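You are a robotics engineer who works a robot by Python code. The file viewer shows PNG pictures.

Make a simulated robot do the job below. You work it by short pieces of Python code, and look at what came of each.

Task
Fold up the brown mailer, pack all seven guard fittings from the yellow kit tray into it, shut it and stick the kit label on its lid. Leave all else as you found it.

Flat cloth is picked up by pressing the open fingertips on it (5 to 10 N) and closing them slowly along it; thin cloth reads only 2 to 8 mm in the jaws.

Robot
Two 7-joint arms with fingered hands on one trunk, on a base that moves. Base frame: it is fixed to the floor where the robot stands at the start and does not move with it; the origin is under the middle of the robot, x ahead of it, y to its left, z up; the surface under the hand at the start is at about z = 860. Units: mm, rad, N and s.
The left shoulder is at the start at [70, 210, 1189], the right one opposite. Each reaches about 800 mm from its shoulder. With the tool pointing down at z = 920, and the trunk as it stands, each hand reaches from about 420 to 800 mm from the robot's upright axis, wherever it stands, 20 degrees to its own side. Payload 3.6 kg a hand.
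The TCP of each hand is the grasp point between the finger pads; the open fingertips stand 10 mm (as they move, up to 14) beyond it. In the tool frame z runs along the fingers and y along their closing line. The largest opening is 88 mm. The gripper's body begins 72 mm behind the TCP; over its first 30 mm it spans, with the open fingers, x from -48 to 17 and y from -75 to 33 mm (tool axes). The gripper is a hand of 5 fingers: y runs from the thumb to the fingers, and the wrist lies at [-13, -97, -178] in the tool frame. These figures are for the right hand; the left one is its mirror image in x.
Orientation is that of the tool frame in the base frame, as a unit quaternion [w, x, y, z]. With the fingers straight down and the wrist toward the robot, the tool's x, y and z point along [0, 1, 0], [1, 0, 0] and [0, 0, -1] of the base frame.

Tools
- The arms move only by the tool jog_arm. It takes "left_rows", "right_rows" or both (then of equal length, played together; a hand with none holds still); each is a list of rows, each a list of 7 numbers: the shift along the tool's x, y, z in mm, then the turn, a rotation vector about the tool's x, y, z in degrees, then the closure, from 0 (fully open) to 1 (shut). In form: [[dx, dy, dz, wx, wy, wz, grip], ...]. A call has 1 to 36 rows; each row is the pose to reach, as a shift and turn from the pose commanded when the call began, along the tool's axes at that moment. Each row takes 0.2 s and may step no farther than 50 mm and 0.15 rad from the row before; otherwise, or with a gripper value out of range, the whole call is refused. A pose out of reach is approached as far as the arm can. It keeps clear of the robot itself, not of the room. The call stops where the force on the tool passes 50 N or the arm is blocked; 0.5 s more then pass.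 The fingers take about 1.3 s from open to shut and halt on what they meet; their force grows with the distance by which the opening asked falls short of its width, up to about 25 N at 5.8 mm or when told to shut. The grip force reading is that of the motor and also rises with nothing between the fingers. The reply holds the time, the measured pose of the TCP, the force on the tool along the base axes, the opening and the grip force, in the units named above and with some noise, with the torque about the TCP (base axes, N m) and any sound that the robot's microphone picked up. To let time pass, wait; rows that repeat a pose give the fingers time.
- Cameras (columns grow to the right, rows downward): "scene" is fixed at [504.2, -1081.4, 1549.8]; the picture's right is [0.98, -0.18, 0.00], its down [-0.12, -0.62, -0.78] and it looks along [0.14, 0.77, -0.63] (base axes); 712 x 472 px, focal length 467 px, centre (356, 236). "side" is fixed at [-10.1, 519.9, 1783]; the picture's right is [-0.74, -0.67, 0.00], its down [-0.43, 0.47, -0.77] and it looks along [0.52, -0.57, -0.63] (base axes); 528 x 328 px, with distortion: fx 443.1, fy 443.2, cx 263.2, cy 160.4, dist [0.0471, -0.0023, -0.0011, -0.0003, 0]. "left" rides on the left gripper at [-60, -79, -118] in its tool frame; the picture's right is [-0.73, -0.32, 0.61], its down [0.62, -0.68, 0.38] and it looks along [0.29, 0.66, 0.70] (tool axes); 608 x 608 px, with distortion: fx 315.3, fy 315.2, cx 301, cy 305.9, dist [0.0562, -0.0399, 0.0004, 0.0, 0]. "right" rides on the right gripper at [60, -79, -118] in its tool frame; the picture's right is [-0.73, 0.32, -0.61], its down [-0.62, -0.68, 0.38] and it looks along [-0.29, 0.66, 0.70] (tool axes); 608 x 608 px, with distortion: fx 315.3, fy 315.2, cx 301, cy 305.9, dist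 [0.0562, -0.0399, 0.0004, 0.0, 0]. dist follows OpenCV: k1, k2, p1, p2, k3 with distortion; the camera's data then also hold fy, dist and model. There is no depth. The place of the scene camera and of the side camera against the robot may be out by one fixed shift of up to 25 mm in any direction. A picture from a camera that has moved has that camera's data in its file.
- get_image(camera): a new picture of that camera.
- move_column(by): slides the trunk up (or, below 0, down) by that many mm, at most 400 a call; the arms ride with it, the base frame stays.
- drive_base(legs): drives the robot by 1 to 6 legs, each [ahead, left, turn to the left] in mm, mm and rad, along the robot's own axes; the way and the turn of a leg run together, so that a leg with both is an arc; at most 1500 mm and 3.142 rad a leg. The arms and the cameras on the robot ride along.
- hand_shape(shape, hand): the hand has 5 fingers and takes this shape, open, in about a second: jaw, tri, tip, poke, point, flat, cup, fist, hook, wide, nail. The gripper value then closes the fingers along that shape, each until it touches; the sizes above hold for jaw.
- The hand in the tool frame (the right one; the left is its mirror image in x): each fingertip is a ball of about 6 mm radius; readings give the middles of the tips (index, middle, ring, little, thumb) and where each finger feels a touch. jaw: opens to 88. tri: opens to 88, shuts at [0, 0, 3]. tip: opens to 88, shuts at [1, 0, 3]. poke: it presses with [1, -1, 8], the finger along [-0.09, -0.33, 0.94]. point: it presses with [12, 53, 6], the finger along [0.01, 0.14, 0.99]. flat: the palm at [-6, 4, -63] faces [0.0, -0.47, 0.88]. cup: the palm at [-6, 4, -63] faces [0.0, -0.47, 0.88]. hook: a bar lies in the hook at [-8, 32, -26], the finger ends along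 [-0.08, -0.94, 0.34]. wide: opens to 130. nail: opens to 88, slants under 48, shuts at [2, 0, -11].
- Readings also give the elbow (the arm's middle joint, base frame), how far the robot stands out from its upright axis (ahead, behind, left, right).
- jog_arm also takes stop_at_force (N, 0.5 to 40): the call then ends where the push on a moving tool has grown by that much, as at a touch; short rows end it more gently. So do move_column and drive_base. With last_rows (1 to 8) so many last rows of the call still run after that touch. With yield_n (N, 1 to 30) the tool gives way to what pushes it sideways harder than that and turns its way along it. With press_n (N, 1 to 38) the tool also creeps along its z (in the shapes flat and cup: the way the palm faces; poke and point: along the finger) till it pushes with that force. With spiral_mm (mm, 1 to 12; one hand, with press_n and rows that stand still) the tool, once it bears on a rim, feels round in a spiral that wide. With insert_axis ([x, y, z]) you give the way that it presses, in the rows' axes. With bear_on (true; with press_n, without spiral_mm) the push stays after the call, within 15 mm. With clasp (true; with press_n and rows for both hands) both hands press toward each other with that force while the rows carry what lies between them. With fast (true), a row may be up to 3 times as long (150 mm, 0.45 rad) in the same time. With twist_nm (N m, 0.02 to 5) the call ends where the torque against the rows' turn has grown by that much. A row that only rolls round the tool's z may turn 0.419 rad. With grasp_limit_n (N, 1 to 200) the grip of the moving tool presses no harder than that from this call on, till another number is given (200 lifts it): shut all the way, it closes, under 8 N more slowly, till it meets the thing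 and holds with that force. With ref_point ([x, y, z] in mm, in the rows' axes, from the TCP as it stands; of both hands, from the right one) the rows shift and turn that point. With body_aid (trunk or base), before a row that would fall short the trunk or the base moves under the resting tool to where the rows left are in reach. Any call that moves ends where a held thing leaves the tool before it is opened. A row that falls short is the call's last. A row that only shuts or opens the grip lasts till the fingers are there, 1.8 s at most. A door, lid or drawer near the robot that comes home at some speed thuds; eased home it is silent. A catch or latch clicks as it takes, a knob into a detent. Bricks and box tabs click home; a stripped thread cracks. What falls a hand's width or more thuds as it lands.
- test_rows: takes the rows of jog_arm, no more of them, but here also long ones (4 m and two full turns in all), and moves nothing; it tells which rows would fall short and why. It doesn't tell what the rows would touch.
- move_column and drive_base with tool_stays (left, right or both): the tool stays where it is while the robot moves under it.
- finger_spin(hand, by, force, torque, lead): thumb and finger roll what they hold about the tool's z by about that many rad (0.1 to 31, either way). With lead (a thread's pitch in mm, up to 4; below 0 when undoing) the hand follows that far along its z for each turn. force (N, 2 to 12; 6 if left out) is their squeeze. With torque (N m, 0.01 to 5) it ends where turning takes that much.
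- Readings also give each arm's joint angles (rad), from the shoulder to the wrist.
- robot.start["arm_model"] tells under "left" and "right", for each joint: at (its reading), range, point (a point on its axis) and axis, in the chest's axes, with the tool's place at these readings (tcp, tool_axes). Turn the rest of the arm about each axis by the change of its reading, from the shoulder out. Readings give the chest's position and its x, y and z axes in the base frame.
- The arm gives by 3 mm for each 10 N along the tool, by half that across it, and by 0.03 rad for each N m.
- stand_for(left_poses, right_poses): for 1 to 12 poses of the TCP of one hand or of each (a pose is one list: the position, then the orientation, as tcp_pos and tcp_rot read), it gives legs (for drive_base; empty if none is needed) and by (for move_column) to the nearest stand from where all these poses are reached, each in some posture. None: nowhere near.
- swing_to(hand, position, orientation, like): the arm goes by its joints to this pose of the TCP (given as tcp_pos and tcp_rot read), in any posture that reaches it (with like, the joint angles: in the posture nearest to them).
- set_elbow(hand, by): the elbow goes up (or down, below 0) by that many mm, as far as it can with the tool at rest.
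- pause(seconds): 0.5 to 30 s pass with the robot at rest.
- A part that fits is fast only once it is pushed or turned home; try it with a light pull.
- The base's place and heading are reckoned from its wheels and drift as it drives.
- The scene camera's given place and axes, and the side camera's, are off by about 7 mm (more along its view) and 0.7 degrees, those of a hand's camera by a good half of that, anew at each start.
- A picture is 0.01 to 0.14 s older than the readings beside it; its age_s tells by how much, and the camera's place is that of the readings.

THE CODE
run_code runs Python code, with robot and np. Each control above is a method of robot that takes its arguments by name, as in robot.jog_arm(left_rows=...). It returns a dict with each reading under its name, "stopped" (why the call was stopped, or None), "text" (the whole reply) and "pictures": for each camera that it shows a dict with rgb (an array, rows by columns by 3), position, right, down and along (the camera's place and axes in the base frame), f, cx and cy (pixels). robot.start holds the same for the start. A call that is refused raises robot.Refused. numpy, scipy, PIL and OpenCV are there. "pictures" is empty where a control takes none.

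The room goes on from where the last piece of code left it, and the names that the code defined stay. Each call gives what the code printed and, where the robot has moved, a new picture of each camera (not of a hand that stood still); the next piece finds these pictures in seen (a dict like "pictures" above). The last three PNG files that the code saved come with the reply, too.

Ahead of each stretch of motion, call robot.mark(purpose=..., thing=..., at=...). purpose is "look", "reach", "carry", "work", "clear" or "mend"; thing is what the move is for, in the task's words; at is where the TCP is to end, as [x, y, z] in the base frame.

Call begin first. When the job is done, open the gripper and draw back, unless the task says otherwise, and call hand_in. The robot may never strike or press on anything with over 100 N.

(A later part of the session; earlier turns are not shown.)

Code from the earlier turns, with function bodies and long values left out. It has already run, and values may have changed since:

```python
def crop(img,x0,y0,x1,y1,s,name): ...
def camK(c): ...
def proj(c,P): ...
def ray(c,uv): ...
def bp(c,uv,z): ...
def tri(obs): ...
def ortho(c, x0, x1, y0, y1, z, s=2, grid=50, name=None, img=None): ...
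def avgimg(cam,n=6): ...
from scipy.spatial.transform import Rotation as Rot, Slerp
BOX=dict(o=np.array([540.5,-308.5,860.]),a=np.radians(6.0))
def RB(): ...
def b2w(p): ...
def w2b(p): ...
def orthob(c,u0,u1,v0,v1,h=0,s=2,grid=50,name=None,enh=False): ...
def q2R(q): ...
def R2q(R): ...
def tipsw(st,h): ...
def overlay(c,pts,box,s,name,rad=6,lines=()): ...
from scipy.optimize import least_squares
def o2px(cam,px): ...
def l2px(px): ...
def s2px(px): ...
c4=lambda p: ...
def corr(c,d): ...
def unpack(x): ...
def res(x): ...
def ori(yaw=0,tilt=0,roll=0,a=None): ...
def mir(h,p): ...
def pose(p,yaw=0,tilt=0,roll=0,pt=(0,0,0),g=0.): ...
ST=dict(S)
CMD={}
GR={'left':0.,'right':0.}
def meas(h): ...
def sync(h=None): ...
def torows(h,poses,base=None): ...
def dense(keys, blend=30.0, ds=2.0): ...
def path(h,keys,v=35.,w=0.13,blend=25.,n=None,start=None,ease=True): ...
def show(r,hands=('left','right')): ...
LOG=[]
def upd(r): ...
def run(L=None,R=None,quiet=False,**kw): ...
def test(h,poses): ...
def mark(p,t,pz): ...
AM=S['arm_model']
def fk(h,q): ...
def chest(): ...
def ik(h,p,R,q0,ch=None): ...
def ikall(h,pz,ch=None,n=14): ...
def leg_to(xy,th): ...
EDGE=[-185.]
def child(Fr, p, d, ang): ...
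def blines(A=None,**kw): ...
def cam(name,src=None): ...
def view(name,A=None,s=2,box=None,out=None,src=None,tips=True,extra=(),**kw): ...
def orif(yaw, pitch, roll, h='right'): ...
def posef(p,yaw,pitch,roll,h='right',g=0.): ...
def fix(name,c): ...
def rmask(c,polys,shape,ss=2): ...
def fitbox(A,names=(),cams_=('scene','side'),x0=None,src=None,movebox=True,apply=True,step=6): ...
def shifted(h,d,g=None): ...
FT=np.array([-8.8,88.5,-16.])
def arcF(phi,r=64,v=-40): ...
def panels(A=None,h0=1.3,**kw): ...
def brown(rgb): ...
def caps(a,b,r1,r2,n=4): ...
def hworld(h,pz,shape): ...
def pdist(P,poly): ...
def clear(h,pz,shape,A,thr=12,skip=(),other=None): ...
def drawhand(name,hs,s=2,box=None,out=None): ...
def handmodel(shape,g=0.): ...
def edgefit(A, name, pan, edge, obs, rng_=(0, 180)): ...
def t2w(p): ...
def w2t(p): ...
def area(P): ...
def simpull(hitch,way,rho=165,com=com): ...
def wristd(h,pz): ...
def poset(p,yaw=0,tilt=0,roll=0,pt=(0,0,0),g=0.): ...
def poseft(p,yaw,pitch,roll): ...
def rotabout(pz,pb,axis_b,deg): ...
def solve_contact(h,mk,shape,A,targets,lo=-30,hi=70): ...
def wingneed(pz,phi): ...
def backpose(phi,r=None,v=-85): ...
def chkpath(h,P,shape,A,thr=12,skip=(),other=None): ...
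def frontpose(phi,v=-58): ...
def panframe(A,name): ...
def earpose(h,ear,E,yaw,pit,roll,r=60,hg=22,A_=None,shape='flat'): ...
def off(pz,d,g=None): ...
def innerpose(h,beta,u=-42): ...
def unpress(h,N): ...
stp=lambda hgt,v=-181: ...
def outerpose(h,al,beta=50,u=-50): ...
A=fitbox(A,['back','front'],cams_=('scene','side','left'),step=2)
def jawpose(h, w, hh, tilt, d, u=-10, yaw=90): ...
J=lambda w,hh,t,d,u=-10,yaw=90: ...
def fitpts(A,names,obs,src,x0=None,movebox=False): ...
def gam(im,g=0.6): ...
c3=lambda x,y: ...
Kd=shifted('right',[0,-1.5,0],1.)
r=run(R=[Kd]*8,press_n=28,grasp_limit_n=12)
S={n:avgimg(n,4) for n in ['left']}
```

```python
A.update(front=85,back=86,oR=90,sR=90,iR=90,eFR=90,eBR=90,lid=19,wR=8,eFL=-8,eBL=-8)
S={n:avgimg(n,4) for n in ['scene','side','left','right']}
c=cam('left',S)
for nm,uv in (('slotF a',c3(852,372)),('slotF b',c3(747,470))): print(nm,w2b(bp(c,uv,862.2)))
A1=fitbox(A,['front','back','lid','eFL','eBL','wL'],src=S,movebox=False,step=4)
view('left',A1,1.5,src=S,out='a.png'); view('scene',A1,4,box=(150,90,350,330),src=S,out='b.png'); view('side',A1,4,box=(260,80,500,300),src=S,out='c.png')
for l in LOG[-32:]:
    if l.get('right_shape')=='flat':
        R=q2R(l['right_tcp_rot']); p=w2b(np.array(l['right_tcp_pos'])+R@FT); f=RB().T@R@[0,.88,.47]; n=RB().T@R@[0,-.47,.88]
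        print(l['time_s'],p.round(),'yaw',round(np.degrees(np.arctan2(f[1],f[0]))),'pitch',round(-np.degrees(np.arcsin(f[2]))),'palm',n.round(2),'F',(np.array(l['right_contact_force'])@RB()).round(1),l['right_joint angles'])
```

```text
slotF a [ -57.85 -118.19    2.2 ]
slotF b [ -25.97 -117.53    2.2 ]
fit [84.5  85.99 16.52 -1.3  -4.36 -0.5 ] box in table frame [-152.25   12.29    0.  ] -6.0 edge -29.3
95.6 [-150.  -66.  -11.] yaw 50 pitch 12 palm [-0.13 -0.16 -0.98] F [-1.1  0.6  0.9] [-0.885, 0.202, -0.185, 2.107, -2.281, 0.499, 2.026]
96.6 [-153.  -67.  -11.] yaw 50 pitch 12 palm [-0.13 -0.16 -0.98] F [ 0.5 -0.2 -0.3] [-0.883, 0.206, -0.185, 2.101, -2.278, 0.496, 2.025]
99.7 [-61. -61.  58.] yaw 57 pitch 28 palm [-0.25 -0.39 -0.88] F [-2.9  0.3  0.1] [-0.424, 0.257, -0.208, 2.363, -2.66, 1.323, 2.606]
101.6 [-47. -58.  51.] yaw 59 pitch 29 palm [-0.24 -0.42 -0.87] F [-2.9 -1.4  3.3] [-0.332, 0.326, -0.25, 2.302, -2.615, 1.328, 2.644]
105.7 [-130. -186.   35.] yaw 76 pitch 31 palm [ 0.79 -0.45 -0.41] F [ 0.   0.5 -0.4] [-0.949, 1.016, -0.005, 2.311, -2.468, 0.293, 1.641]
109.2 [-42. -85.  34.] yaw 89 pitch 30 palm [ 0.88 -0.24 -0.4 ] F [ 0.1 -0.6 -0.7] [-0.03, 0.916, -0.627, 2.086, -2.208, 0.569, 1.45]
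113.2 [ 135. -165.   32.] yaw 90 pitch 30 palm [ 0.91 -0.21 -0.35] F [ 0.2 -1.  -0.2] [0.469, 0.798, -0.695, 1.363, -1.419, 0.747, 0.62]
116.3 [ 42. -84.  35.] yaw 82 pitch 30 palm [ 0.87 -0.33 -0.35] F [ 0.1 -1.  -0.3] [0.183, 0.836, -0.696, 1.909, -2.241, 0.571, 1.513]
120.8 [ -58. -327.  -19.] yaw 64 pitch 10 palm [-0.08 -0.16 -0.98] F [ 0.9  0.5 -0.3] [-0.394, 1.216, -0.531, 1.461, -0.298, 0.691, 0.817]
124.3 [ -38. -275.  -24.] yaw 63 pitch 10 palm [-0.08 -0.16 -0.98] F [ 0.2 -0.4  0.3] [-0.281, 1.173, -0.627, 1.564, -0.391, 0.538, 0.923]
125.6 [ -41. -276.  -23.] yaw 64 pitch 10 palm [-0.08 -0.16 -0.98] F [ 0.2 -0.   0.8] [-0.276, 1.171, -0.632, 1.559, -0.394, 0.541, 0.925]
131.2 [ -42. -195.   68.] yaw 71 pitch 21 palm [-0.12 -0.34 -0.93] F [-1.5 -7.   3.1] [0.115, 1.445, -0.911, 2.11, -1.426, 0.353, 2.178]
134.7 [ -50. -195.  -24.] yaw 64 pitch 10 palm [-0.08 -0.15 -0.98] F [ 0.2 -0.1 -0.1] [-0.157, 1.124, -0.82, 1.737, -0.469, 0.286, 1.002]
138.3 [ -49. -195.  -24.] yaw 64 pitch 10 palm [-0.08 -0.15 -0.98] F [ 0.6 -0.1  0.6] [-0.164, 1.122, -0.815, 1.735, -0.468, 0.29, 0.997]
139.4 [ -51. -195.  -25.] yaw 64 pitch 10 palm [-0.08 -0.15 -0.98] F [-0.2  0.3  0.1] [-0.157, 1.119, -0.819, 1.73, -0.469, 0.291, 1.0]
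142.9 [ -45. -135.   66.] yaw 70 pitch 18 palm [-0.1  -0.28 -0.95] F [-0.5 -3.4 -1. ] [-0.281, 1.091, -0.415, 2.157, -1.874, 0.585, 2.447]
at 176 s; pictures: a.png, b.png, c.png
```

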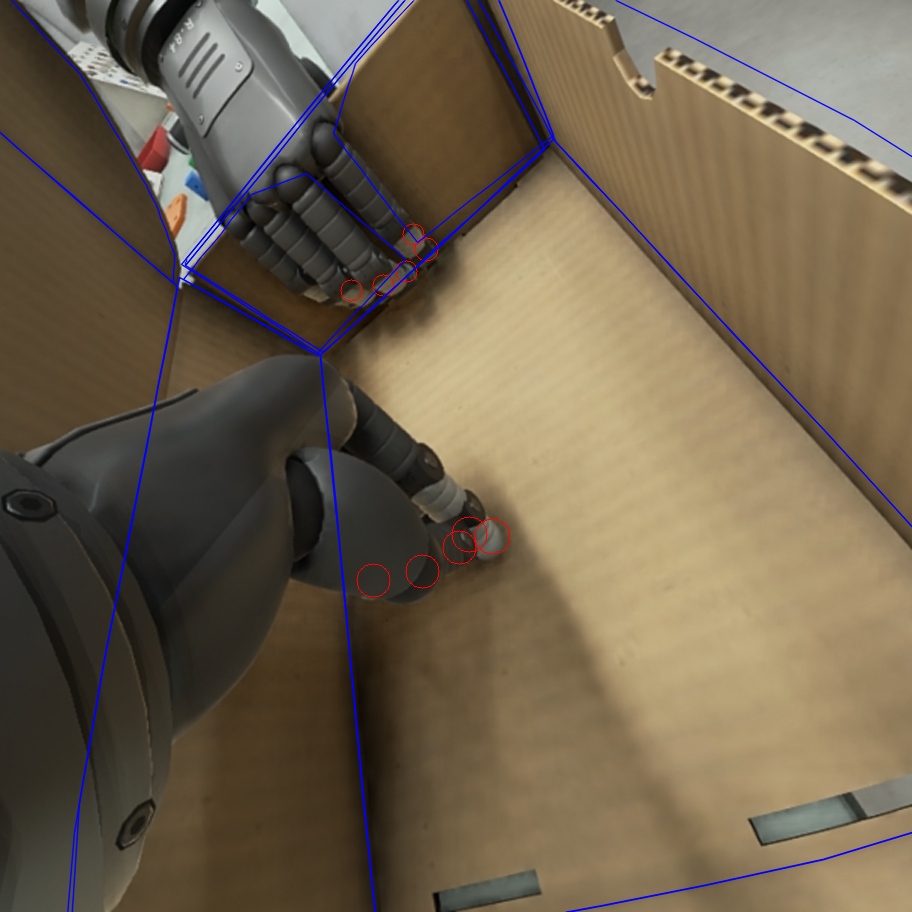

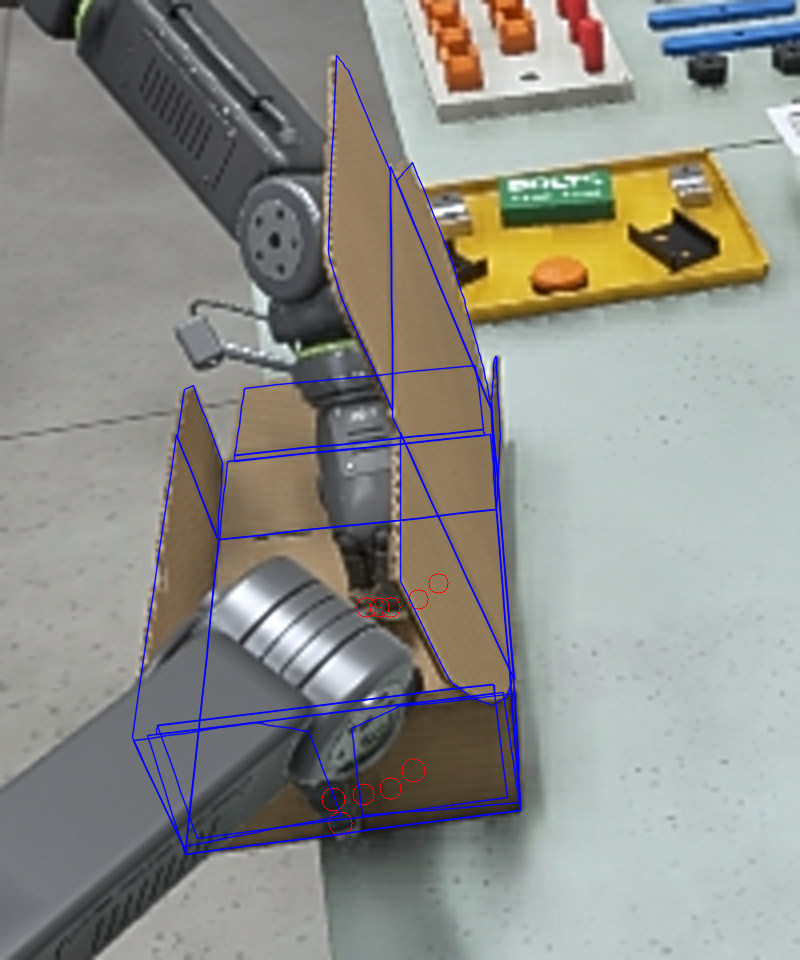

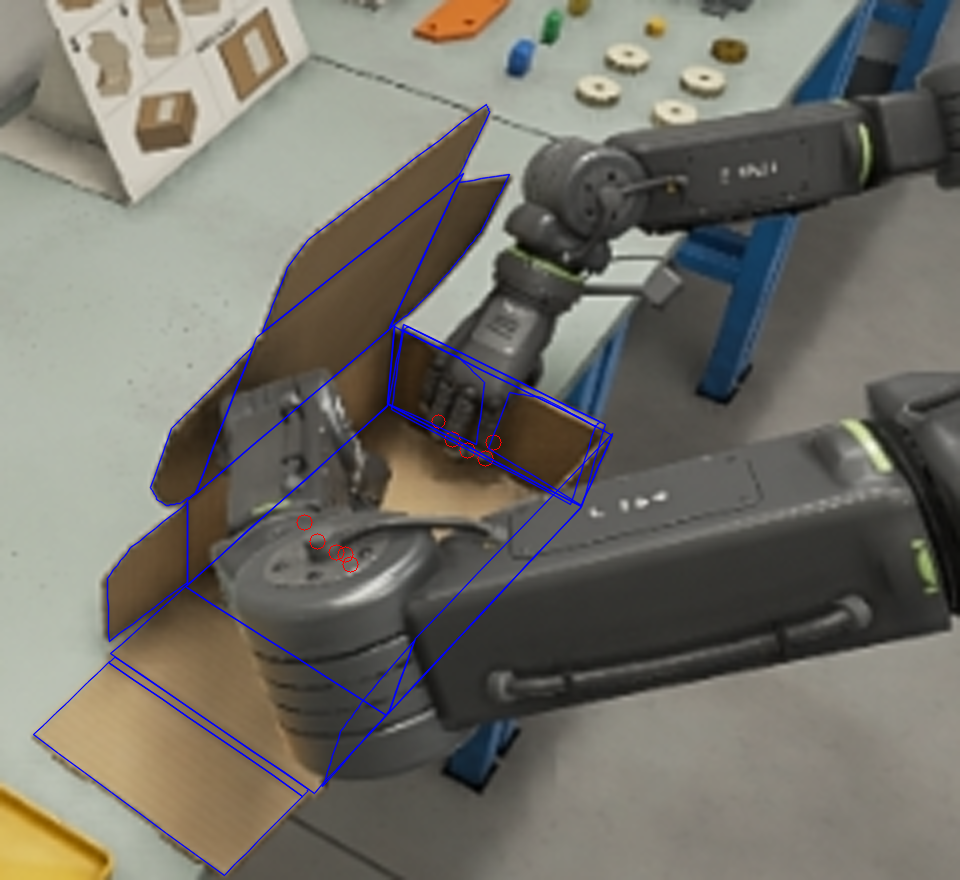

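```python
A=A1; A['lid']=18
HR=pose([2,-22,10.6],82,0,0,g=1.)
WR=hworld('right',HR,'jaw')
print(clear('right',HR,'jaw',A,thr=10,skip=('base','table')))
def tipb(h,pz): return w2b(pz[0]+pz[1]@mir(h,FT))
EB={};EF={}
for E,yaw in ((-5,-92),(25,-90),(55,-86),(85,-84),(115,-82),(135,-82),(150,-82)):
    pz,s,c,AA=earpose('left','eBL',E,yaw,30,64,r=60,hg=26); EB[E]=pz
    print('B',E,tipb('left',pz).round(),round(s),c,clear('left',pz,'flat',AA,thr=10,skip=('eBL',),other=WR)[:5])
A_=dict(A,eBL=80)
for E,yaw in ((-3,-76),(25,-78),(55,-82),(85,-86),(115,-89),(135,-90),(150,-92)):
    pz,s,c,AA=earpose('left','eFL',E,yaw,30,64,r=60,hg=26,A_=A_); EF[E]=pz
    print('F',E,tipb('left',pz).round(),round(s),c,clear('left',pz,'flat',AA,thr=10,skip=('eFL',),other=WR)[:5])
for k in (EB[-5],EB[150],EF[-3],EF[150]): print([(o[0].round(2).tolist(),round(o[1],2)) for o in ikall('left',k,n=8)][:3])
```

```text
[(5, 'wrist', 'wR'), (6, 'wrist', 'lid')]
B -5 [107. 184.  29.] 17 ('index', 74, 15) [(10, 'thumb', 'table')]
B 25 [ 67. 184.  29.] 10 ('index', 77, 13) [(7, 'thumb', 'iL'), (10, 'index', 'oL'), (10, 'thumb', 'table')]
B 55 [ 40. 167.  29.] 8 ('middle', 60, 22) [(7, 'thumb', 'iL'), (10, 'index', 'oL'), (10, 'thumb', 'table')]
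B 85 [ 25. 139.  29.] 8 ('middle', 61, 21) [(7, 'thumb', 'oL'), (10, 'index', 'oL'), (10, 'thumb', 'table')]
B 115 [ 25. 110.  29.] 11 ('ring', 55, 40) [(7, 'thumb', 'oL'), (10, 'index', 'base'), (10, 'thumb', 'table')]
B 135 [33. 92. 29.] 12 ('ring', 56, 40) [(7, 'thumb', 'oL'), (10, 'index', 'base'), (10, 'thumb', 'table')]
B 150 [43. 80. 29.] 13 ('ring', 58, 41) [(7, 'thumb', 'oL'), (10, 'index', 'base'), (10, 'thumb', 'base'), (10, 'thumb', 'table')]
F -3 [-111.  184.   29.] 23 ('little', 70, 69) []
F 25 [-75. 187.  29.] 17 ('little', 77, 66) []
F 55 [-43. 170.  29.] 13 ('ring', 66, 39) [(7, 'thumb', 'iL'), (10, 'index', 'oL')]
F 85 [-26. 140.  29.] 9 ('ring', 68, 37) [(7, 'thumb', 'oL'), (10, 'index', 'oL'), (10, 'thumb', 'sL'), (10, 'thumb', 'table')]
F 115 [-27. 108.  29.] 9 ('middle', 59, 20) [(7, 'thumb', 'oL'), (10, 'index', 'base'), (10, 'thumb', 'table')]
F 135 [-36.  89.  29.] 9 ('middle', 59, 21) [(7, 'thumb', 'oL'), (10, 'index', 'base')]
F 150 [-47.  78.  29.] 10 ('index', 42, 12) [(7, 'thumb', 'oL'), (10, 'index', 'base')]
[([0.98, 0.76, -1.44, 0.92, -0.67, 0.88, 0.07], np.float64(0.54)), ([0.69, 0.63, -0.69, 0.92, 1.82, -1.11, -2.89], np.float64(0.11))]
[([0.67, 0.93, -1.22, 1.65, -1.49, 0.42, 0.95], np.float64(0.86)), ([0.35, 0.78, -0.73, 1.65, -1.71, 0.69, 0.93], np.float64(0.73))]
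[([0.11, 1.45, -1.01, 1.98, -0.29, 0.17, -0.28], np.float64(0.53)), ([-0.23, 1.4, -0.64, 1.98, -0.65, 0.21, 0.05], np.float64(0.53)), ([-0.57, 0.84, 0.1, 1.98, -1.56, 0.76, 0.62], np.float64(0.53))]
[([0.5, 1.06, -1.14, 1.84, -1.39, 0.47, 0.72], np.float64(0.68)), ([0.15, 0.9, -0.64, 1.84, -1.6, 0.73, 0.75], np.float64(0.68)), ([0.2, 0.93, -0.72, 1.84, 1.57, -0.69, -2.39], np.float64(0.62))]
at 176 s; pictures: none, as the robot has not moved
```

```python
def R2q(R): q=Rot.from_matrix(R).as_quat(); return [float(q[3]),float(q[0]),float(q[1]),float(q[2])]
def nearest(h,pz,like,n=14):
    s=ikall(h,pz,n=n); s.sort(key=lambda o:np.abs(o[0]-like).sum()); return s[0][0] if s else None
def jpath(h,q0,q1,g=0.,n=10):
    cp,cR=chest(); out=[]
    for t in np.linspace(0,1,n+1):
        a,b,_,_=fk(h,q0+(q1-q0)*t); out.append((cp+cR@a,cR@b,g))
    return out
Lfree=pose([0,250,125],-84,0,0,g=1.)
Lsw=posef([118,262,88],-92,30,60,'left')
qa=nearest('left',Lfree,np.array(ST['left_joint angles'])); qb=nearest('left',Lsw,np.array([0.9,0.8,-1.4,0.9,-0.7,0.85,0.1]))
print(qa.round(2),qb.round(2))
JP=jpath('left',qa,qb)
for pz in JP: print(tipb('left',pz).round(),w2b(pz[0]).round(),clear('left',pz,'flat',A,thr=35)[:3])
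```

```text
[ 1.23  1.15 -1.57  1.67  2.05 -1.02 -1.3 ] [ 1.21  0.78 -1.7   0.71 -0.46  1.1   0.04]
[ 18. 163. 141.] [  0. 250. 125.] [(9, 'little', 'wL'), (27, 'ring', 'wL')]
[ 96. 214. 112.] [ 63. 298. 106.] [(31, 'index', 'wL')]
[164. 264. 110.] [121. 344. 106.] []
[218. 302. 128.] [171. 380. 122.] []
[253. 321. 156.] [210. 399. 147.] []
[271. 318. 181.] [236. 401. 170.] []
[270. 300. 193.] [250. 388. 184.] []
[252. 276. 187.] [249. 366. 182.] []
[219. 256. 162.] [235. 345. 163.] []
[173. 250. 126.] [206. 334. 130.] []
[118. 262.  88.] [165. 339.  93.] []
at 176 s; pictures: none, as the robot has not moved
```

```python
Lsw=posef([-142,215,70],-74,30,58,'left')
sol=ikall('left',Lsw,n=16); print([o[0].round(2).tolist() for o in sol])
qb=nearest('left',Lsw,np.array([0.1,1.45,-1.0,2.0,-0.3,0.2,-0.3]))
q0=np.array(ST['left_joint angles'])
def iknear(h,pz,q0,w=4):
    rg=np.array(AM[h]['range']); cp,cR=chest(); pl=cR.T@(pz[0]-cp); Rl=cR.T@pz[1]
    def f(q):
        a,b,_,_=fk(h,q); return np.r_[a-pl,200*Rot.from_matrix(b@Rl.T).as_rotvec(),w*(q-q0)]
    s=least_squares(f,np.clip(q0,rg[:,0]+1e-3,rg[:,1]-1e-3),bounds=(rg[:,0],rg[:,1])); return s.x,np.linalg.norm(s.fun[:6])
def track(h,P,q0):
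    Q=[]
    for pz in P: q0,e=iknear(h,pz,q0); Q.append(q0)
    return Q
for yaw,tilt,pos in ((-84,0,(0,250,125)),(-65,0,(-20,265,125)),(-60,10,(-30,275,120)),(-50,10,(-40,275,120)),(-65,20,(-30,280,115))):
    Lf=pose(pos,yaw,tilt,0,g=1.); qa=track('left',path('left',[Lf],start=(*meas('left'),1.)),q0)[-1]
    JP=jpath('left',qa,qb); T=np.array([tipb('left',p) for p in JP])
    print(yaw,tilt,qa.round(2),qb.round(2),'len',np.linalg.norm(np.diff(T,axis=0),axis=1).sum().round(),T[::2].round().tolist(),min([clear('left',p,'flat',A,thr=60)[:1] or [(60,)] for p in JP]))
```

```text
[[0.09, 1.69, -1.07, 2.11, 0.28, 0.22, -0.67], [-0.73, 0.72, 0.43, 2.11, 1.55, -1.0, -2.39], [-0.73, 0.72, 0.43, 2.11, -1.59, 1.0, 0.75], [1.67, 1.76, -2.51, 2.11, 2.38, -0.28, -2.86]]
-84 0 [ 1.18  1.14 -1.5   1.67  2.03 -1.04 -1.29] [ 0.08  1.69 -1.06  2.11  0.29  0.22 -0.68] len 321.0 [[18.0, 163.0, 141.0], [19.0, 219.0, 72.0], [7.0, 265.0, 41.0], [-19.0, 280.0, 39.0], [-65.0, 260.0, 52.0], [-142.0, 215.0, 70.0]] [(9, 'little', 'wL')]
-65 0 [ 1.18  1.31 -1.56  1.85  1.92 -0.8  -0.97] [ 0.08  1.69 -1.06  2.11  0.29  0.22 -0.68] len 264.0 [[25.0, 189.0, 141.0], [20.0, 232.0, 94.0], [4.0, 261.0, 72.0], [-25.0, 267.0, 66.0], [-71.0, 248.0, 67.0], [-142.0, 215.0, 70.0]] [(25, 'middle', 'eFL')]
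-60 10 [ 1.    1.4  -1.47  1.84  2.2  -0.65 -1.23] [ 0.08  1.69 -1.06  2.11  0.29  0.22 -0.68] len 258.0 [[20.0, 206.0, 151.0], [6.0, 247.0, 98.0], [-12.0, 274.0, 73.0], [-36.0, 275.0, 67.0], [-77.0, 252.0, 68.0], [-142.0, 215.0, 70.0]] [(28, 'middle', 'eFL')]
-50 10 [ 1.03  1.47 -1.55  1.96  2.06 -0.47 -1.  ] [ 0.08  1.69 -1.06  2.11  0.29  0.22 -0.68] len 223.0 [[21.0, 216.0, 151.0], [6.0, 245.0, 114.0], [-13.0, 261.0, 94.0], [-41.0, 259.0, 84.0], [-82.0, 241.0, 78.0], [-142.0, 215.0, 70.0]] [(26, 'middle', 'eFL')]
-65 20 [ 0.79  1.37 -1.29  1.7   2.55 -0.77 -1.66] [ 0.08  1.69 -1.06  2.11  0.29  0.22 -0.68] len 298.0 [[11.0, 213.0, 160.0], [-14.0, 256.0, 81.0], [-31.0, 292.0, 45.0], [-46.0, 298.0, 43.0], [-78.0, 267.0, 56.0], [-142.0, 215.0, 70.0]] [(29, 'index', 'iL')]
at 176 s; pictures: none, as the robot has not moved
```

```python
unpress('left',24); unpress('right',20)
Lf=pose((-40,275,120),-50,10,0,g=1.)
PL=path('left',[pose([10,42,32],-82,0,0,g=1.),pose([0,135,70],-74,2,0,g=1.),Lf],v=32,blend=20)
HR0=pose([2,-22,19],82,0,0,g=1.)
PR=path('right',[pose([-4,-124.5,17],90,0,0,g=.8),pose([-4,-124.5,102],90,0,0,g=.8),pose([-2,-75,104],86,0,0,g=.95),pose([2,-22,62],82,0,0,g=1.),HR0],v=28,blend=16)
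print(len(PL),len(PR))
chkpath('left',PL,'jaw',A,thr=6,skip=('base','table')); chkpath('right',PR,'jaw',A,thr=4,skip=('base','table'))
for i,(a,b) in enumerate(zip(PL+[PL[-1]]*9,PR)):
    c=[x for x in clear('right',b,'jaw',A,thr=10,other=hworld('left',a,'jaw')) if 'other' in x[2]]
    if c: print(i,c[:2])
test('left',PL); test('right',PR)
```

```text
10 11
left 0 [(-4, 'wrist', 'wL'), (0, 'wrist', 'lid')]
left 1 [(-1, 'wrist', 'wL')]
right 0 [(-13, 'palm', 'iR'), (-12, 'palm', 'sR'), (-9, 'palm', 'eBR'), (-7, 'palm', 'oR')]
right 1 [(0, 'little', 'iR'), (0, 'wrist', 'wR'), (1, 'index', 'iR'), (1, 'thumb', 'oR')]
right 2 [(0, 'little', 'iR'), (1, 'index', 'iR'), (1, 'little', 'sR'), (1, 'thumb', 'oR')]
right 3 [(-1, 'flange', 'wR'), (2, 'index', 'iR'), (2, 'index', 'sR'), (2, 'thumb', 'oR')]
right 5 [(2, 'flange', 'wR')]
right 7 [(-3, 'wrist', 'flap'), (2, 'wrist', 'lid'), (4, 'wrist', 'wR')]
right 8 [(-4, 'wrist', 'flap'), (-4, 'wrist', 'lid'), (-1, 'wrist', 'wR')]
right 9 [(0, 'wrist', 'wR'), (1, 'wrist', 'lid'), (4, 'wrist', 'flap')]
right 10 [(3, 'wrist', 'wR')]
every row is in reach
left fingertips at the last pose, as now bent (base frame): [[344.0, -29.0, 979.0], [357.0, -24.0, 980.0], [368.0, -14.0, 982.0], [378.0, -6.0, 992.0], [351.0, -28.0, 982.0]]
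every row is in reach
right fingertips at the last pose, as now bent (base frame): [[389.0, -318.0, 876.0], [403.0, -317.0, 876.0], [417.0, -321.0, 878.0], [430.0, -322.0, 888.0], [391.0, -336.0, 877.0]]
at 176 s; pictures: scene, side
```

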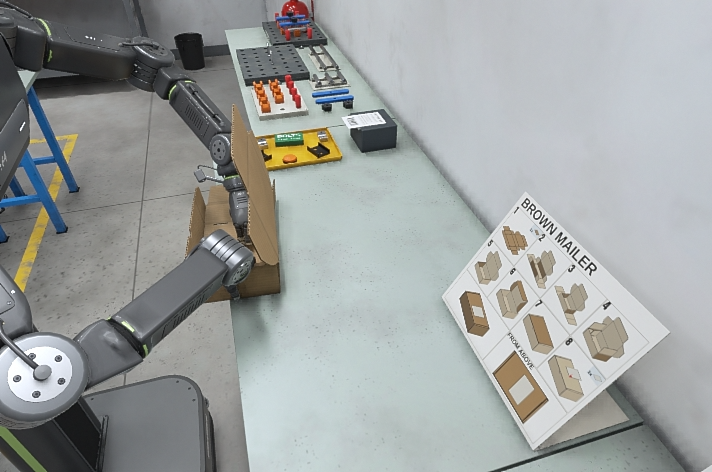

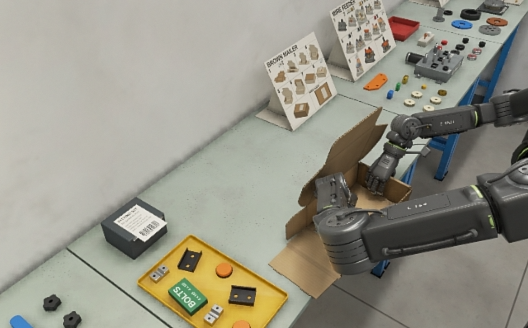

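```python
p0=pose([-4,-124,14],90,0,0,g=.68); p1=pose([-5,-124,19],90,0,0,g=.68)
PR=[p0,p1]+path('right',[pose([-18,-124,104],90,0,0,g=.68),pose([-22,-75,104],86,0,0,g=.9),pose([-14,-22,62],82,0,0,g=1.),HR0],v=30,blend=16,start=p1)
chkpath('right',PR[2:],'jaw',A,thr=4,skip=('base','table'))
mark('reach','mailer floor and left ears',HR0)
r=run(L=PL,R=PR,grasp_limit_n=200)
```

```text
right 0 [(3, 'wrist', 'wR')]
right 8 [(3, 'wrist', 'wR')]
t 179.3 stopped: None
left tcp [-38.97 276.19 123.  ] err [1.03 1.19 3.  ] 0.6 F [ 0.2 -0.4  0.3] w 0.0 gf 25.3 elb [-362.  465.  410.] q [ 1.    1.49 -1.5   1.99  2.03 -0.48 -0.96]
right tcp [  1.89 -23.68  18.  ] err [-0.11 -1.68 -1.  ] 0.6 F [-0.59  0.61 -0.5 ] w 0.0 gf 25.6 elb [-162. -366.  203.] q [ 0.52  0.5  -1.    1.74 -2.17  1.02  2.7 ]
  > left joints allow a turn about the tool's z of: [2.793, -0.175]
  > right joints allow a turn about the tool's z of: [0.524, -5.411]
at 180 s; pictures: scene, right, left, side
```

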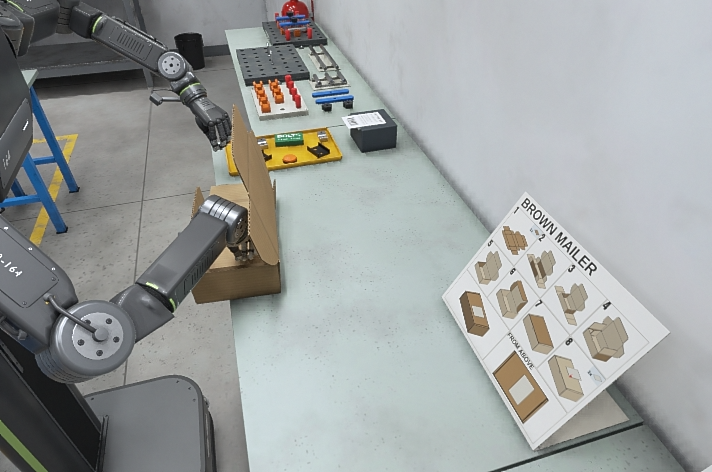

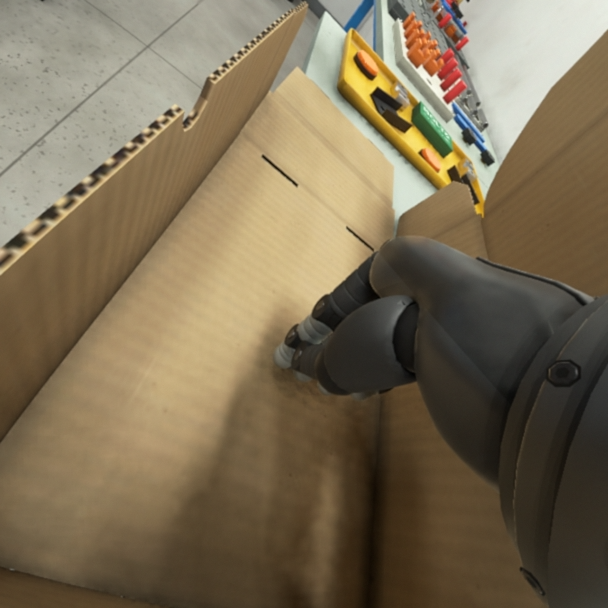

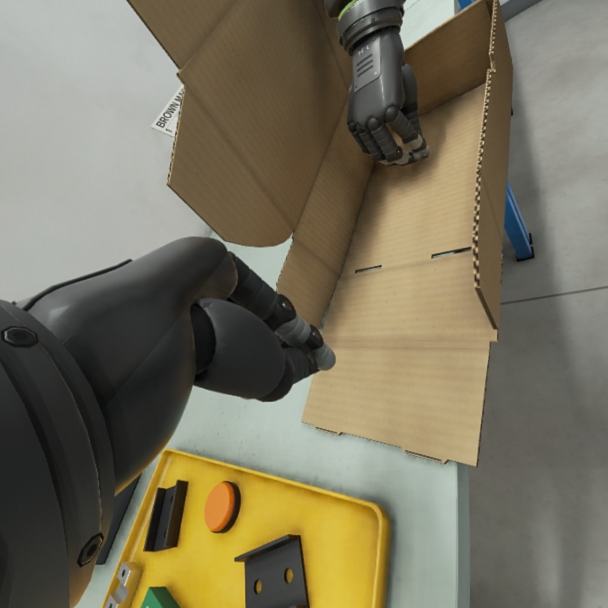

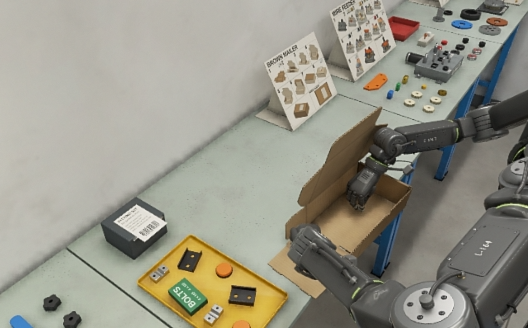

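```python
sync()
S={n:avgimg(n,4) for n in ['left']}
orthob(cam('left',S),-130,120,90,420,h=1,s=3,name='a.png'); view('left',A,1.5,src=S,out='b.png')
mark('work','mailer floor',pose([2,-22,10.6],82))
r=run(R=[pose([2,-23,hh],82,0,0,g=1.) for hh in (15,13,12,12,12,12,12)],press_n=25,bear_on=True)
```

```text
t 184.8 stopped: None
right tcp [  1.31 -21.18   8.5 ] err [0. 0. 0.] 0.0 F [-1.87  3.42 23.  ] w 0.0 gf 25.5 elb [-163. -362.  200.] q [ 0.52  0.49 -1.    1.71 -2.17  1.    2.67]
  > left_mean force: [0.1, -0.01, 0.2]
  > right_mean force: [-2.92, 1.85, 24.79]
  > right_still pressing with: 25
  > right_touch: [[3.0, -3.0, 5.3], -, -, -, -]
  > right joints allow a turn about the tool's z of: [0.524, -5.236]
at 185 s; pictures: scene, right, side, a.png, b.png
```

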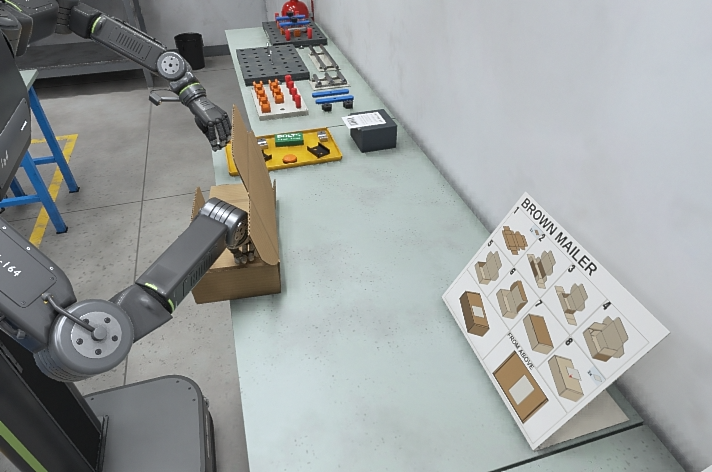

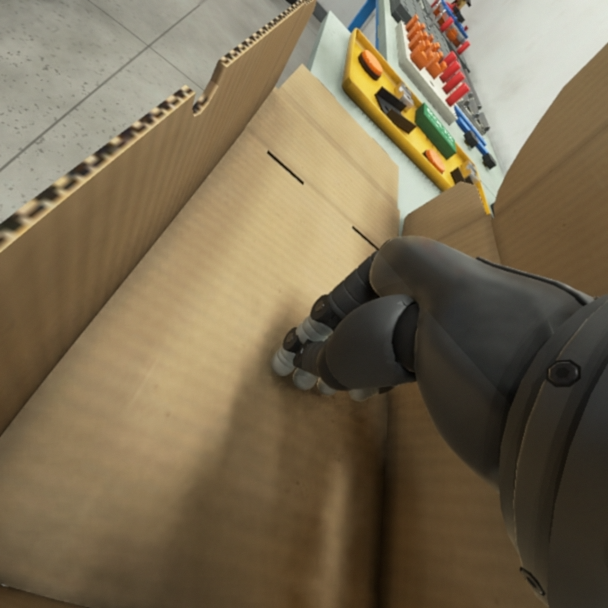

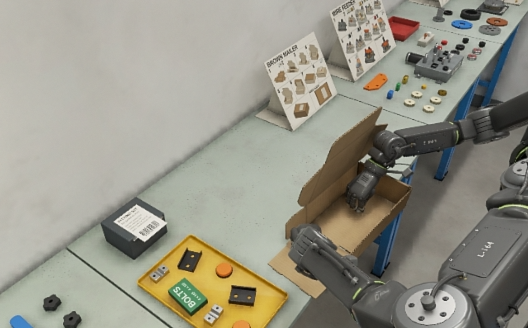

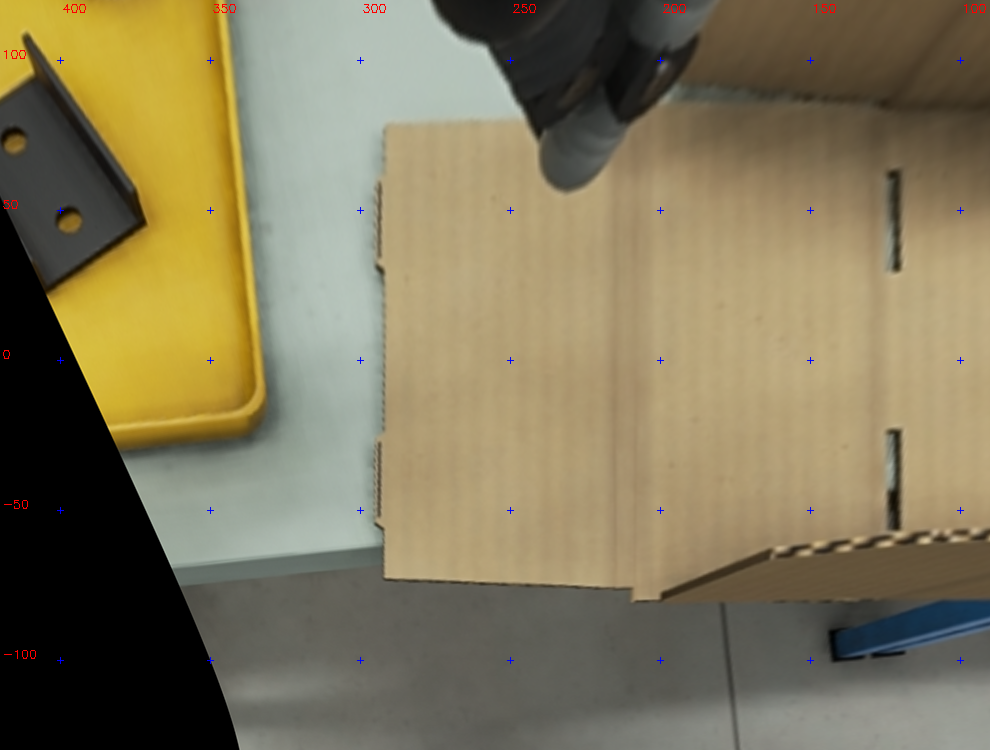

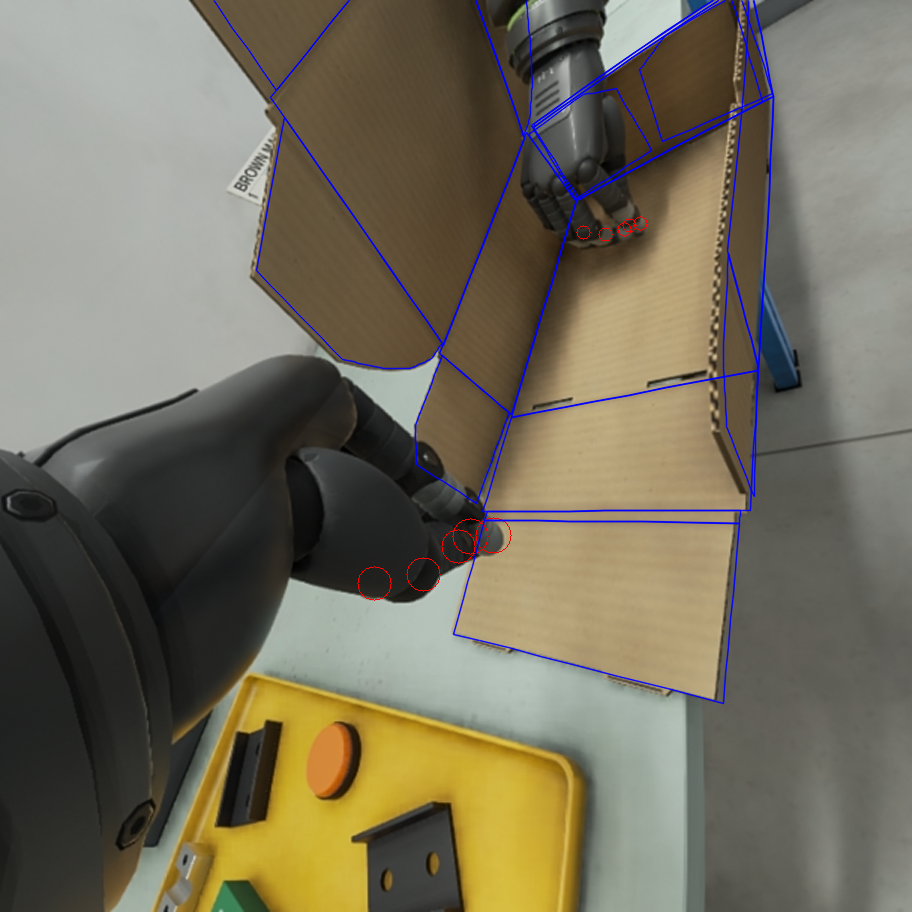

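```python
Lsw=posef([-142,215,66],-74,30,58,'left')
qa=np.array(ST['left_joint angles']); qb,e=iknear('left',Lsw,np.array([0.1,1.55,-1.03,2.1,-0.1,0.22,-0.4])); print(qb.round(2),e)
JP=jpath('left',qa,qb,g=1.); print(np.array([w2b(p[0]) for p in JP]).round().tolist(), min([clear('left',p,'jaw',A,thr=90)[:1] or [(90,)] for p in JP]))
mark('reach','mailer front left ear',Lsw)
r=robot.swing_to(hand='left',position=[float(x) for x in Lsw[0]],orientation=R2q(Lsw[1]),like=[float(x) for x in qb]); upd(r); CMD['left']=(Lsw[0],Lsw[1]); show(r,['left'])
r=robot.hand_shape(shape='flat',hand='left'); upd(r); GR['left']=0.; show(r)
```

```text
[ 0.22  1.67 -1.2   2.11  0.19  0.2  -0.6 ] 0.3347927813137354
[[-44.0, 276.0, 124.0], [-47.0, 296.0, 107.0], [-50.0, 314.0, 94.0], [-53.0, 328.0, 85.0], [-56.0, 337.0, 80.0], [-61.0, 342.0, 77.0], [-67.0, 342.0, 76.0], [-76.0, 338.0, 75.0], [-88.0, 329.0, 74.0], [-103.0, 317.0, 72.0], [-123.0, 303.0, 69.0]] [(64, 'index', 'table')]
t 188.1 stopped: None
left tcp [-122.84  302.73   69.5 ] err [ 0.08 -0.54  0.16] 0.4 F [ 0.4 -0.4 -0.4] w 0.0 gf 25.2 elb [-397.  469.  447.] q [ 0.22  1.68 -1.2   2.12  0.29  0.21 -0.7 ]
  > right_still pressing with: 25
  > right_touch: [[4.0, -3.2, 3.9], -, [-20.3, 0.5, 6.1], -, -]
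t 188.9 stopped: None
left tcp [-122.64  302.73   69.7 ] err [ 0.28 -0.54  0.36] 0.4 F [ 0.3 -0.5  0.4] w 0.0 gf 0.0 elb [-397.  469.  447.] q [ 0.22  1.68 -1.2   2.12  0.29  0.21 -0.7 ]
right tcp [  1.91 -21.28   8.2 ] err [ 0.6  -0.11 -0.3 ] 0.2 F [-0.68  2.61 23.5 ] w 0.0 gf 25.1 elb [-160. -363.  202.] q [ 0.52  0.49 -1.01  1.71 -2.17  1.    2.67]
  > right_still pressing with: 25
  > right_touch: [[2.8, -5.9, 4.5], -, [-20.3, 0.1, 6.1], -, -]
at 189 s; pictures: scene, left, side
```

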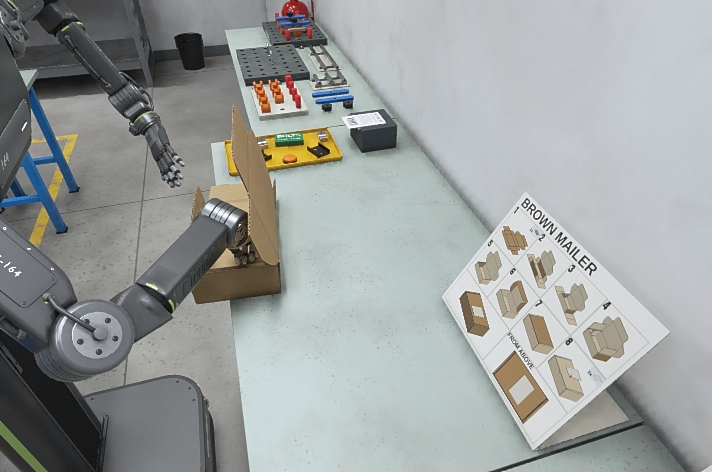

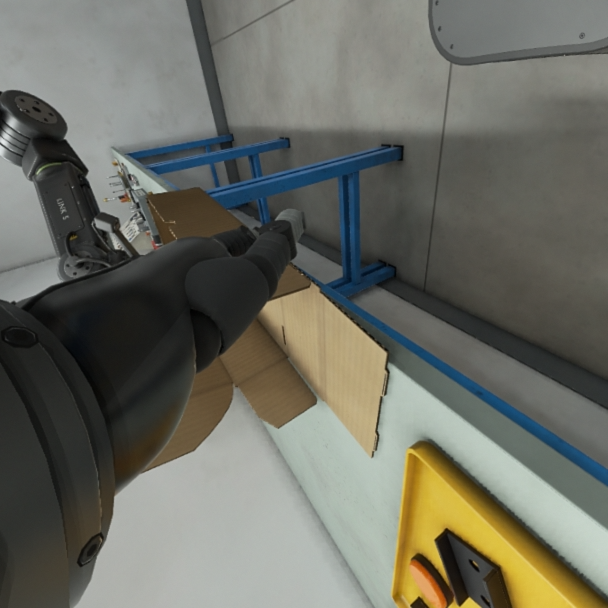

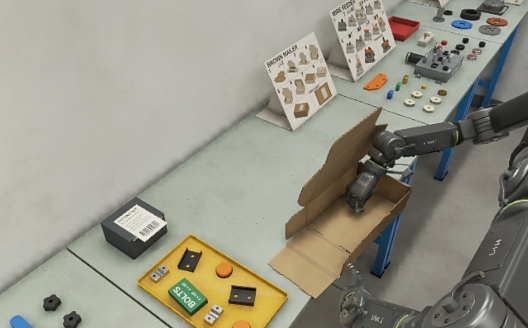

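```python
BOX['o']=BOX['o']+RB()@[1.5,0,0]; EDGE[0]-=1.5
HR=(*meas('right'),1.); WR=hworld('right',HR,'jaw')
EF={};EB={}
for E,yaw in ((-3,-76),(25,-78),(55,-82),(85,-86),(115,-89),(135,-90),(152,-92)):
    EF[E]=earpose('left','eFL',E,yaw,30,62,r=58,hg=30)[0]
A_=dict(A,eFL=82)
for E,yaw in ((-5,-92),(25,-90),(55,-86),(85,-84),(115,-82),(135,-82),(152,-82)):
    EB[E]=earpose('left','eBL',E,yaw,30,62,r=58,hg=30,A_=A_)[0]
P1=path('left',[off(EF[-3],[-10,0,3])]+[EF[E] for E in (25,55,85,115,135,152)],v=18,blend=10)
Bpre=off(EB[-5],[20,6,4])
P2=path('left',[EF[135],off(EF[115],[3,0,0]),off(EF[85],[8,6,2]),posef([15,205,42],-86,30,62,'left'),posef([75,232,44],-88,30,62,'left'),posef([124,226,40],-90,30,62,'left'),Bpre],v=30,blend=18,start=EF[152])
print(len(P1),len(P2)); chkpath('left',P2[3:],'flat',A_,thr=10,other=WR)
test('left',P1+P2)
mark('work','mailer front left ear',EF[152])
r=run(L=P1+[P1[-1]])
S={n:avgimg(n,1) for n in ['right']}; view('right',dict(A,eFL=152),2.5,box=(150,0,500,350),src=S,out='a.png')
mark('reach','mailer back left ear',Bpre)
r=run(L=P2)
```

```text
15 11
every row is in reach
left fingertips at the last pose, as now bent (base frame): [[512.0, -97.0, 886.0], [523.0, -113.0, 896.0], [532.0, -114.0, 913.0], [542.0, -105.0, 940.0], [501.0, -52.0, 886.0]]
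t 192.8 stopped: None
left tcp [  0.19 158.63  38.8 ] err [ 0.94  2.85 -0.19] 0.4 F [ 0.41  0.9  -1.  ] w 80.7 gf 0.0 elb [-268.  432.  350.] q [ 1.02  1.1  -1.79  1.87 -1.03  0.24  0.56]
  > left_touch: [-, [6.2, 90.4, -20.3], -, -, -]
  > right_still pressing with: 25
  > right_touch: [[3.1, -7.9, 3.0], -, [-19.5, -0.9, 5.3], -, -]
  > left joints allow a turn about the tool's z of: [2.269, -2.618]
t 196.3 stopped: None
left tcp [175.92 262.79  44.5 ] err [ 0.52 -1.32  1.51] 0.2 F [ 0.   0.  -0.5] w 80.7 gf 0.0 elb [-174.  358.  312.] q [ 1.02  0.7  -1.41  0.83 -0.73  0.93  0.13]
  > right_still pressing with: 25
  > right_touch: [[3.9, -8.2, 2.9], -, [-20.2, -1.2, 5.3], -, -]
  > left joints allow a turn about the tool's z of: [2.618, -2.793]
at 197 s; pictures: scene, left, side, a.png
```

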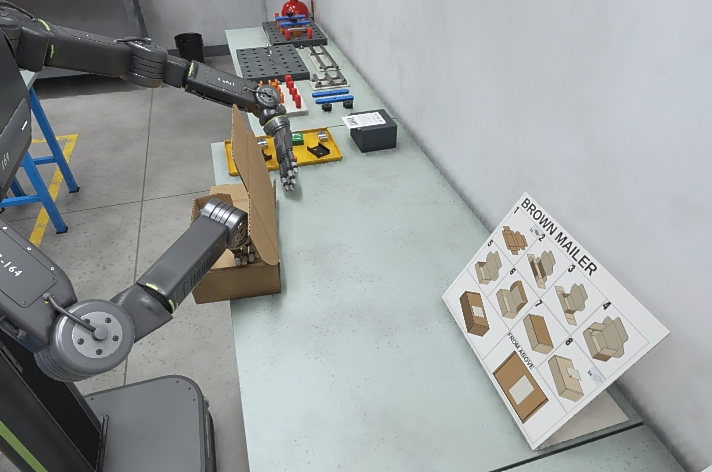

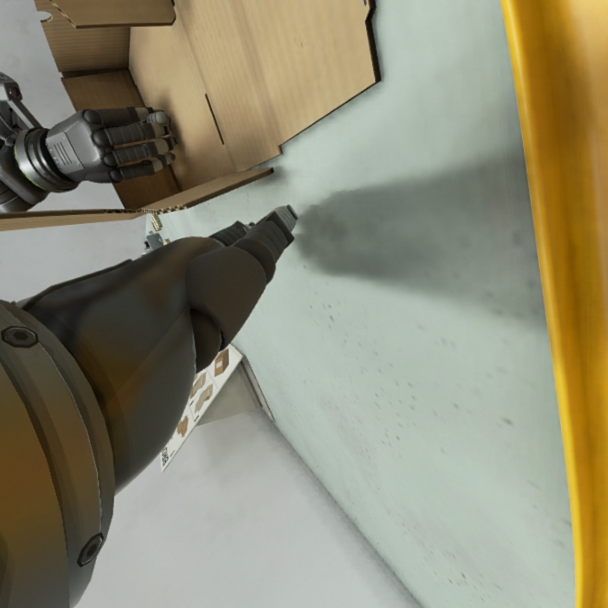

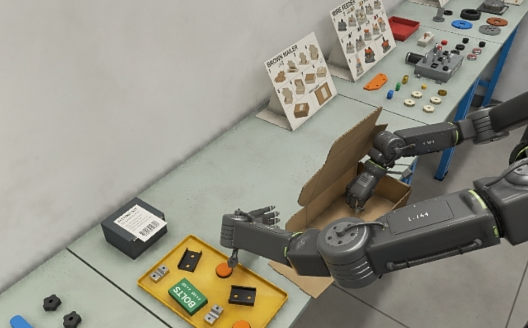

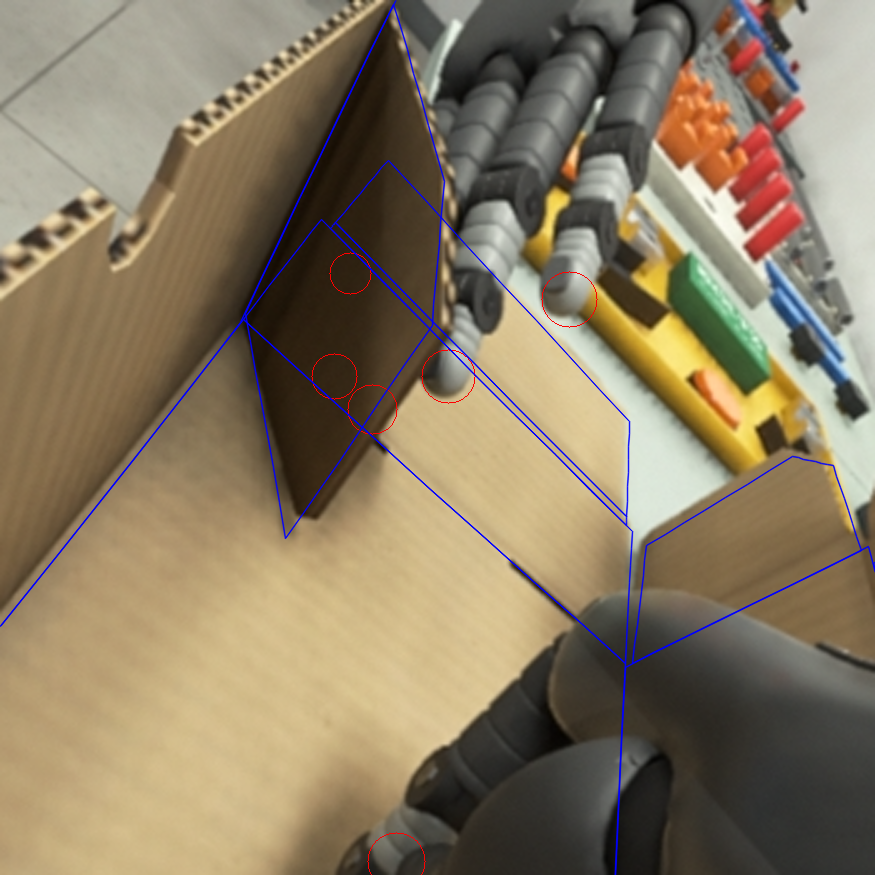

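```python
EB[158]=earpose('left','eBL',158,-82,30,62,r=58,hg=30,A_=A_)[0]
print(clear('left',EB[158],'flat',dict(A_,eBL=158),thr=10,other=WR))
P1=path('left',[off(EB[-5],[8,0,1])]+[EB[E] for E in (25,55,85,115,135,158)],v=18,blend=10)
Upre=posef([-104,212,-15],-45,12,0,'left')
P2=path('left',[EB[135],off(EB[115],[-3,0,0]),off(EB[85],[-6,10,2]),posef([0,200,48],-78,28,52,'left'),posef([-70,225,48],-60,20,25,'left'),posef([-112,218,18],-48,14,4,'left'),Upre],v=30,blend=18,start=EB[158])
A_2=dict(A_,eBL=84)
print(len(P1),len(P2)); chkpath('left',P2[3:],'flat',A_2,thr=10,other=WR)
test('left',P1+P2)
mark('work','mailer back left ear',EB[158])
r=run(L=P1+[P1[-1]])
S={n:avgimg(n,1) for n in ['right']}; view('right',dict(A_,eBL=158),2.5,box=(150,0,500,350),src=S,out='a.png')
mark('reach','mailer left side wall',Upre)
r=run(L=P2)
S={n:avgimg(n,3) for n in ['right','left']}; view('right',A_2,2.5,box=(150,0,500,350),src=S,out='b.png'); view('left',A_2,1.5,src=S,out='c.png')
```

```text
[(0, 'little', 'eBL'), (2, 'ring', 'eBL'), (9, 'middle', 'eBL')]
12 16
every row is in reach
left fingertips at the last pose, as now bent (base frame): [[267.0, -100.0, 848.0], [285.0, -91.0, 839.0], [295.0, -73.0, 847.0], [294.0, -47.0, 853.0], [224.0, -90.0, 856.0]]
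t 202.8 stopped: None
left tcp [ 81.84 163.71  39.5 ] err [-0.    2.49  0.51] 0.4 F [-0.81 -1.09  0.3 ] w 0.1 gf 0.1 elb [-219.  409.  345.] q [ 1.12  0.94 -1.81  1.66 -1.07  0.19  0.79]
  > left_touch: [-, -, -, [48.3, 64.4, -27.3], -]
  > right_still pressing with: 25
  > right_touch: [[5.9, -6.9, -2.3], -, [-19.4, -0.5, 5.2], -, -]
  > left joints allow a turn about the tool's z of: [2.443, -2.269]
t 207.2 stopped: None
left tcp [-168.89  263.32  -55.9 ] err [-1.63  0.5  -1.13] 0.3 F [-0.39  0.7  -0.6 ] w 80.6 gf 0.0 elb [-379.  450.  342.] q [ 0.2   1.33 -1.37  1.76  0.63  0.35  0.1 ]
  > right_still pressing with: 25
  > right_touch: [[5.2, -6.2, -3.0], -, [-19.5, -1.9, 5.4], -, -]
  > left joints allow a turn about the tool's z of: [4.014, -1.745]
at 210 s; pictures: scene, left, side, a.png, b.png, c.png
```

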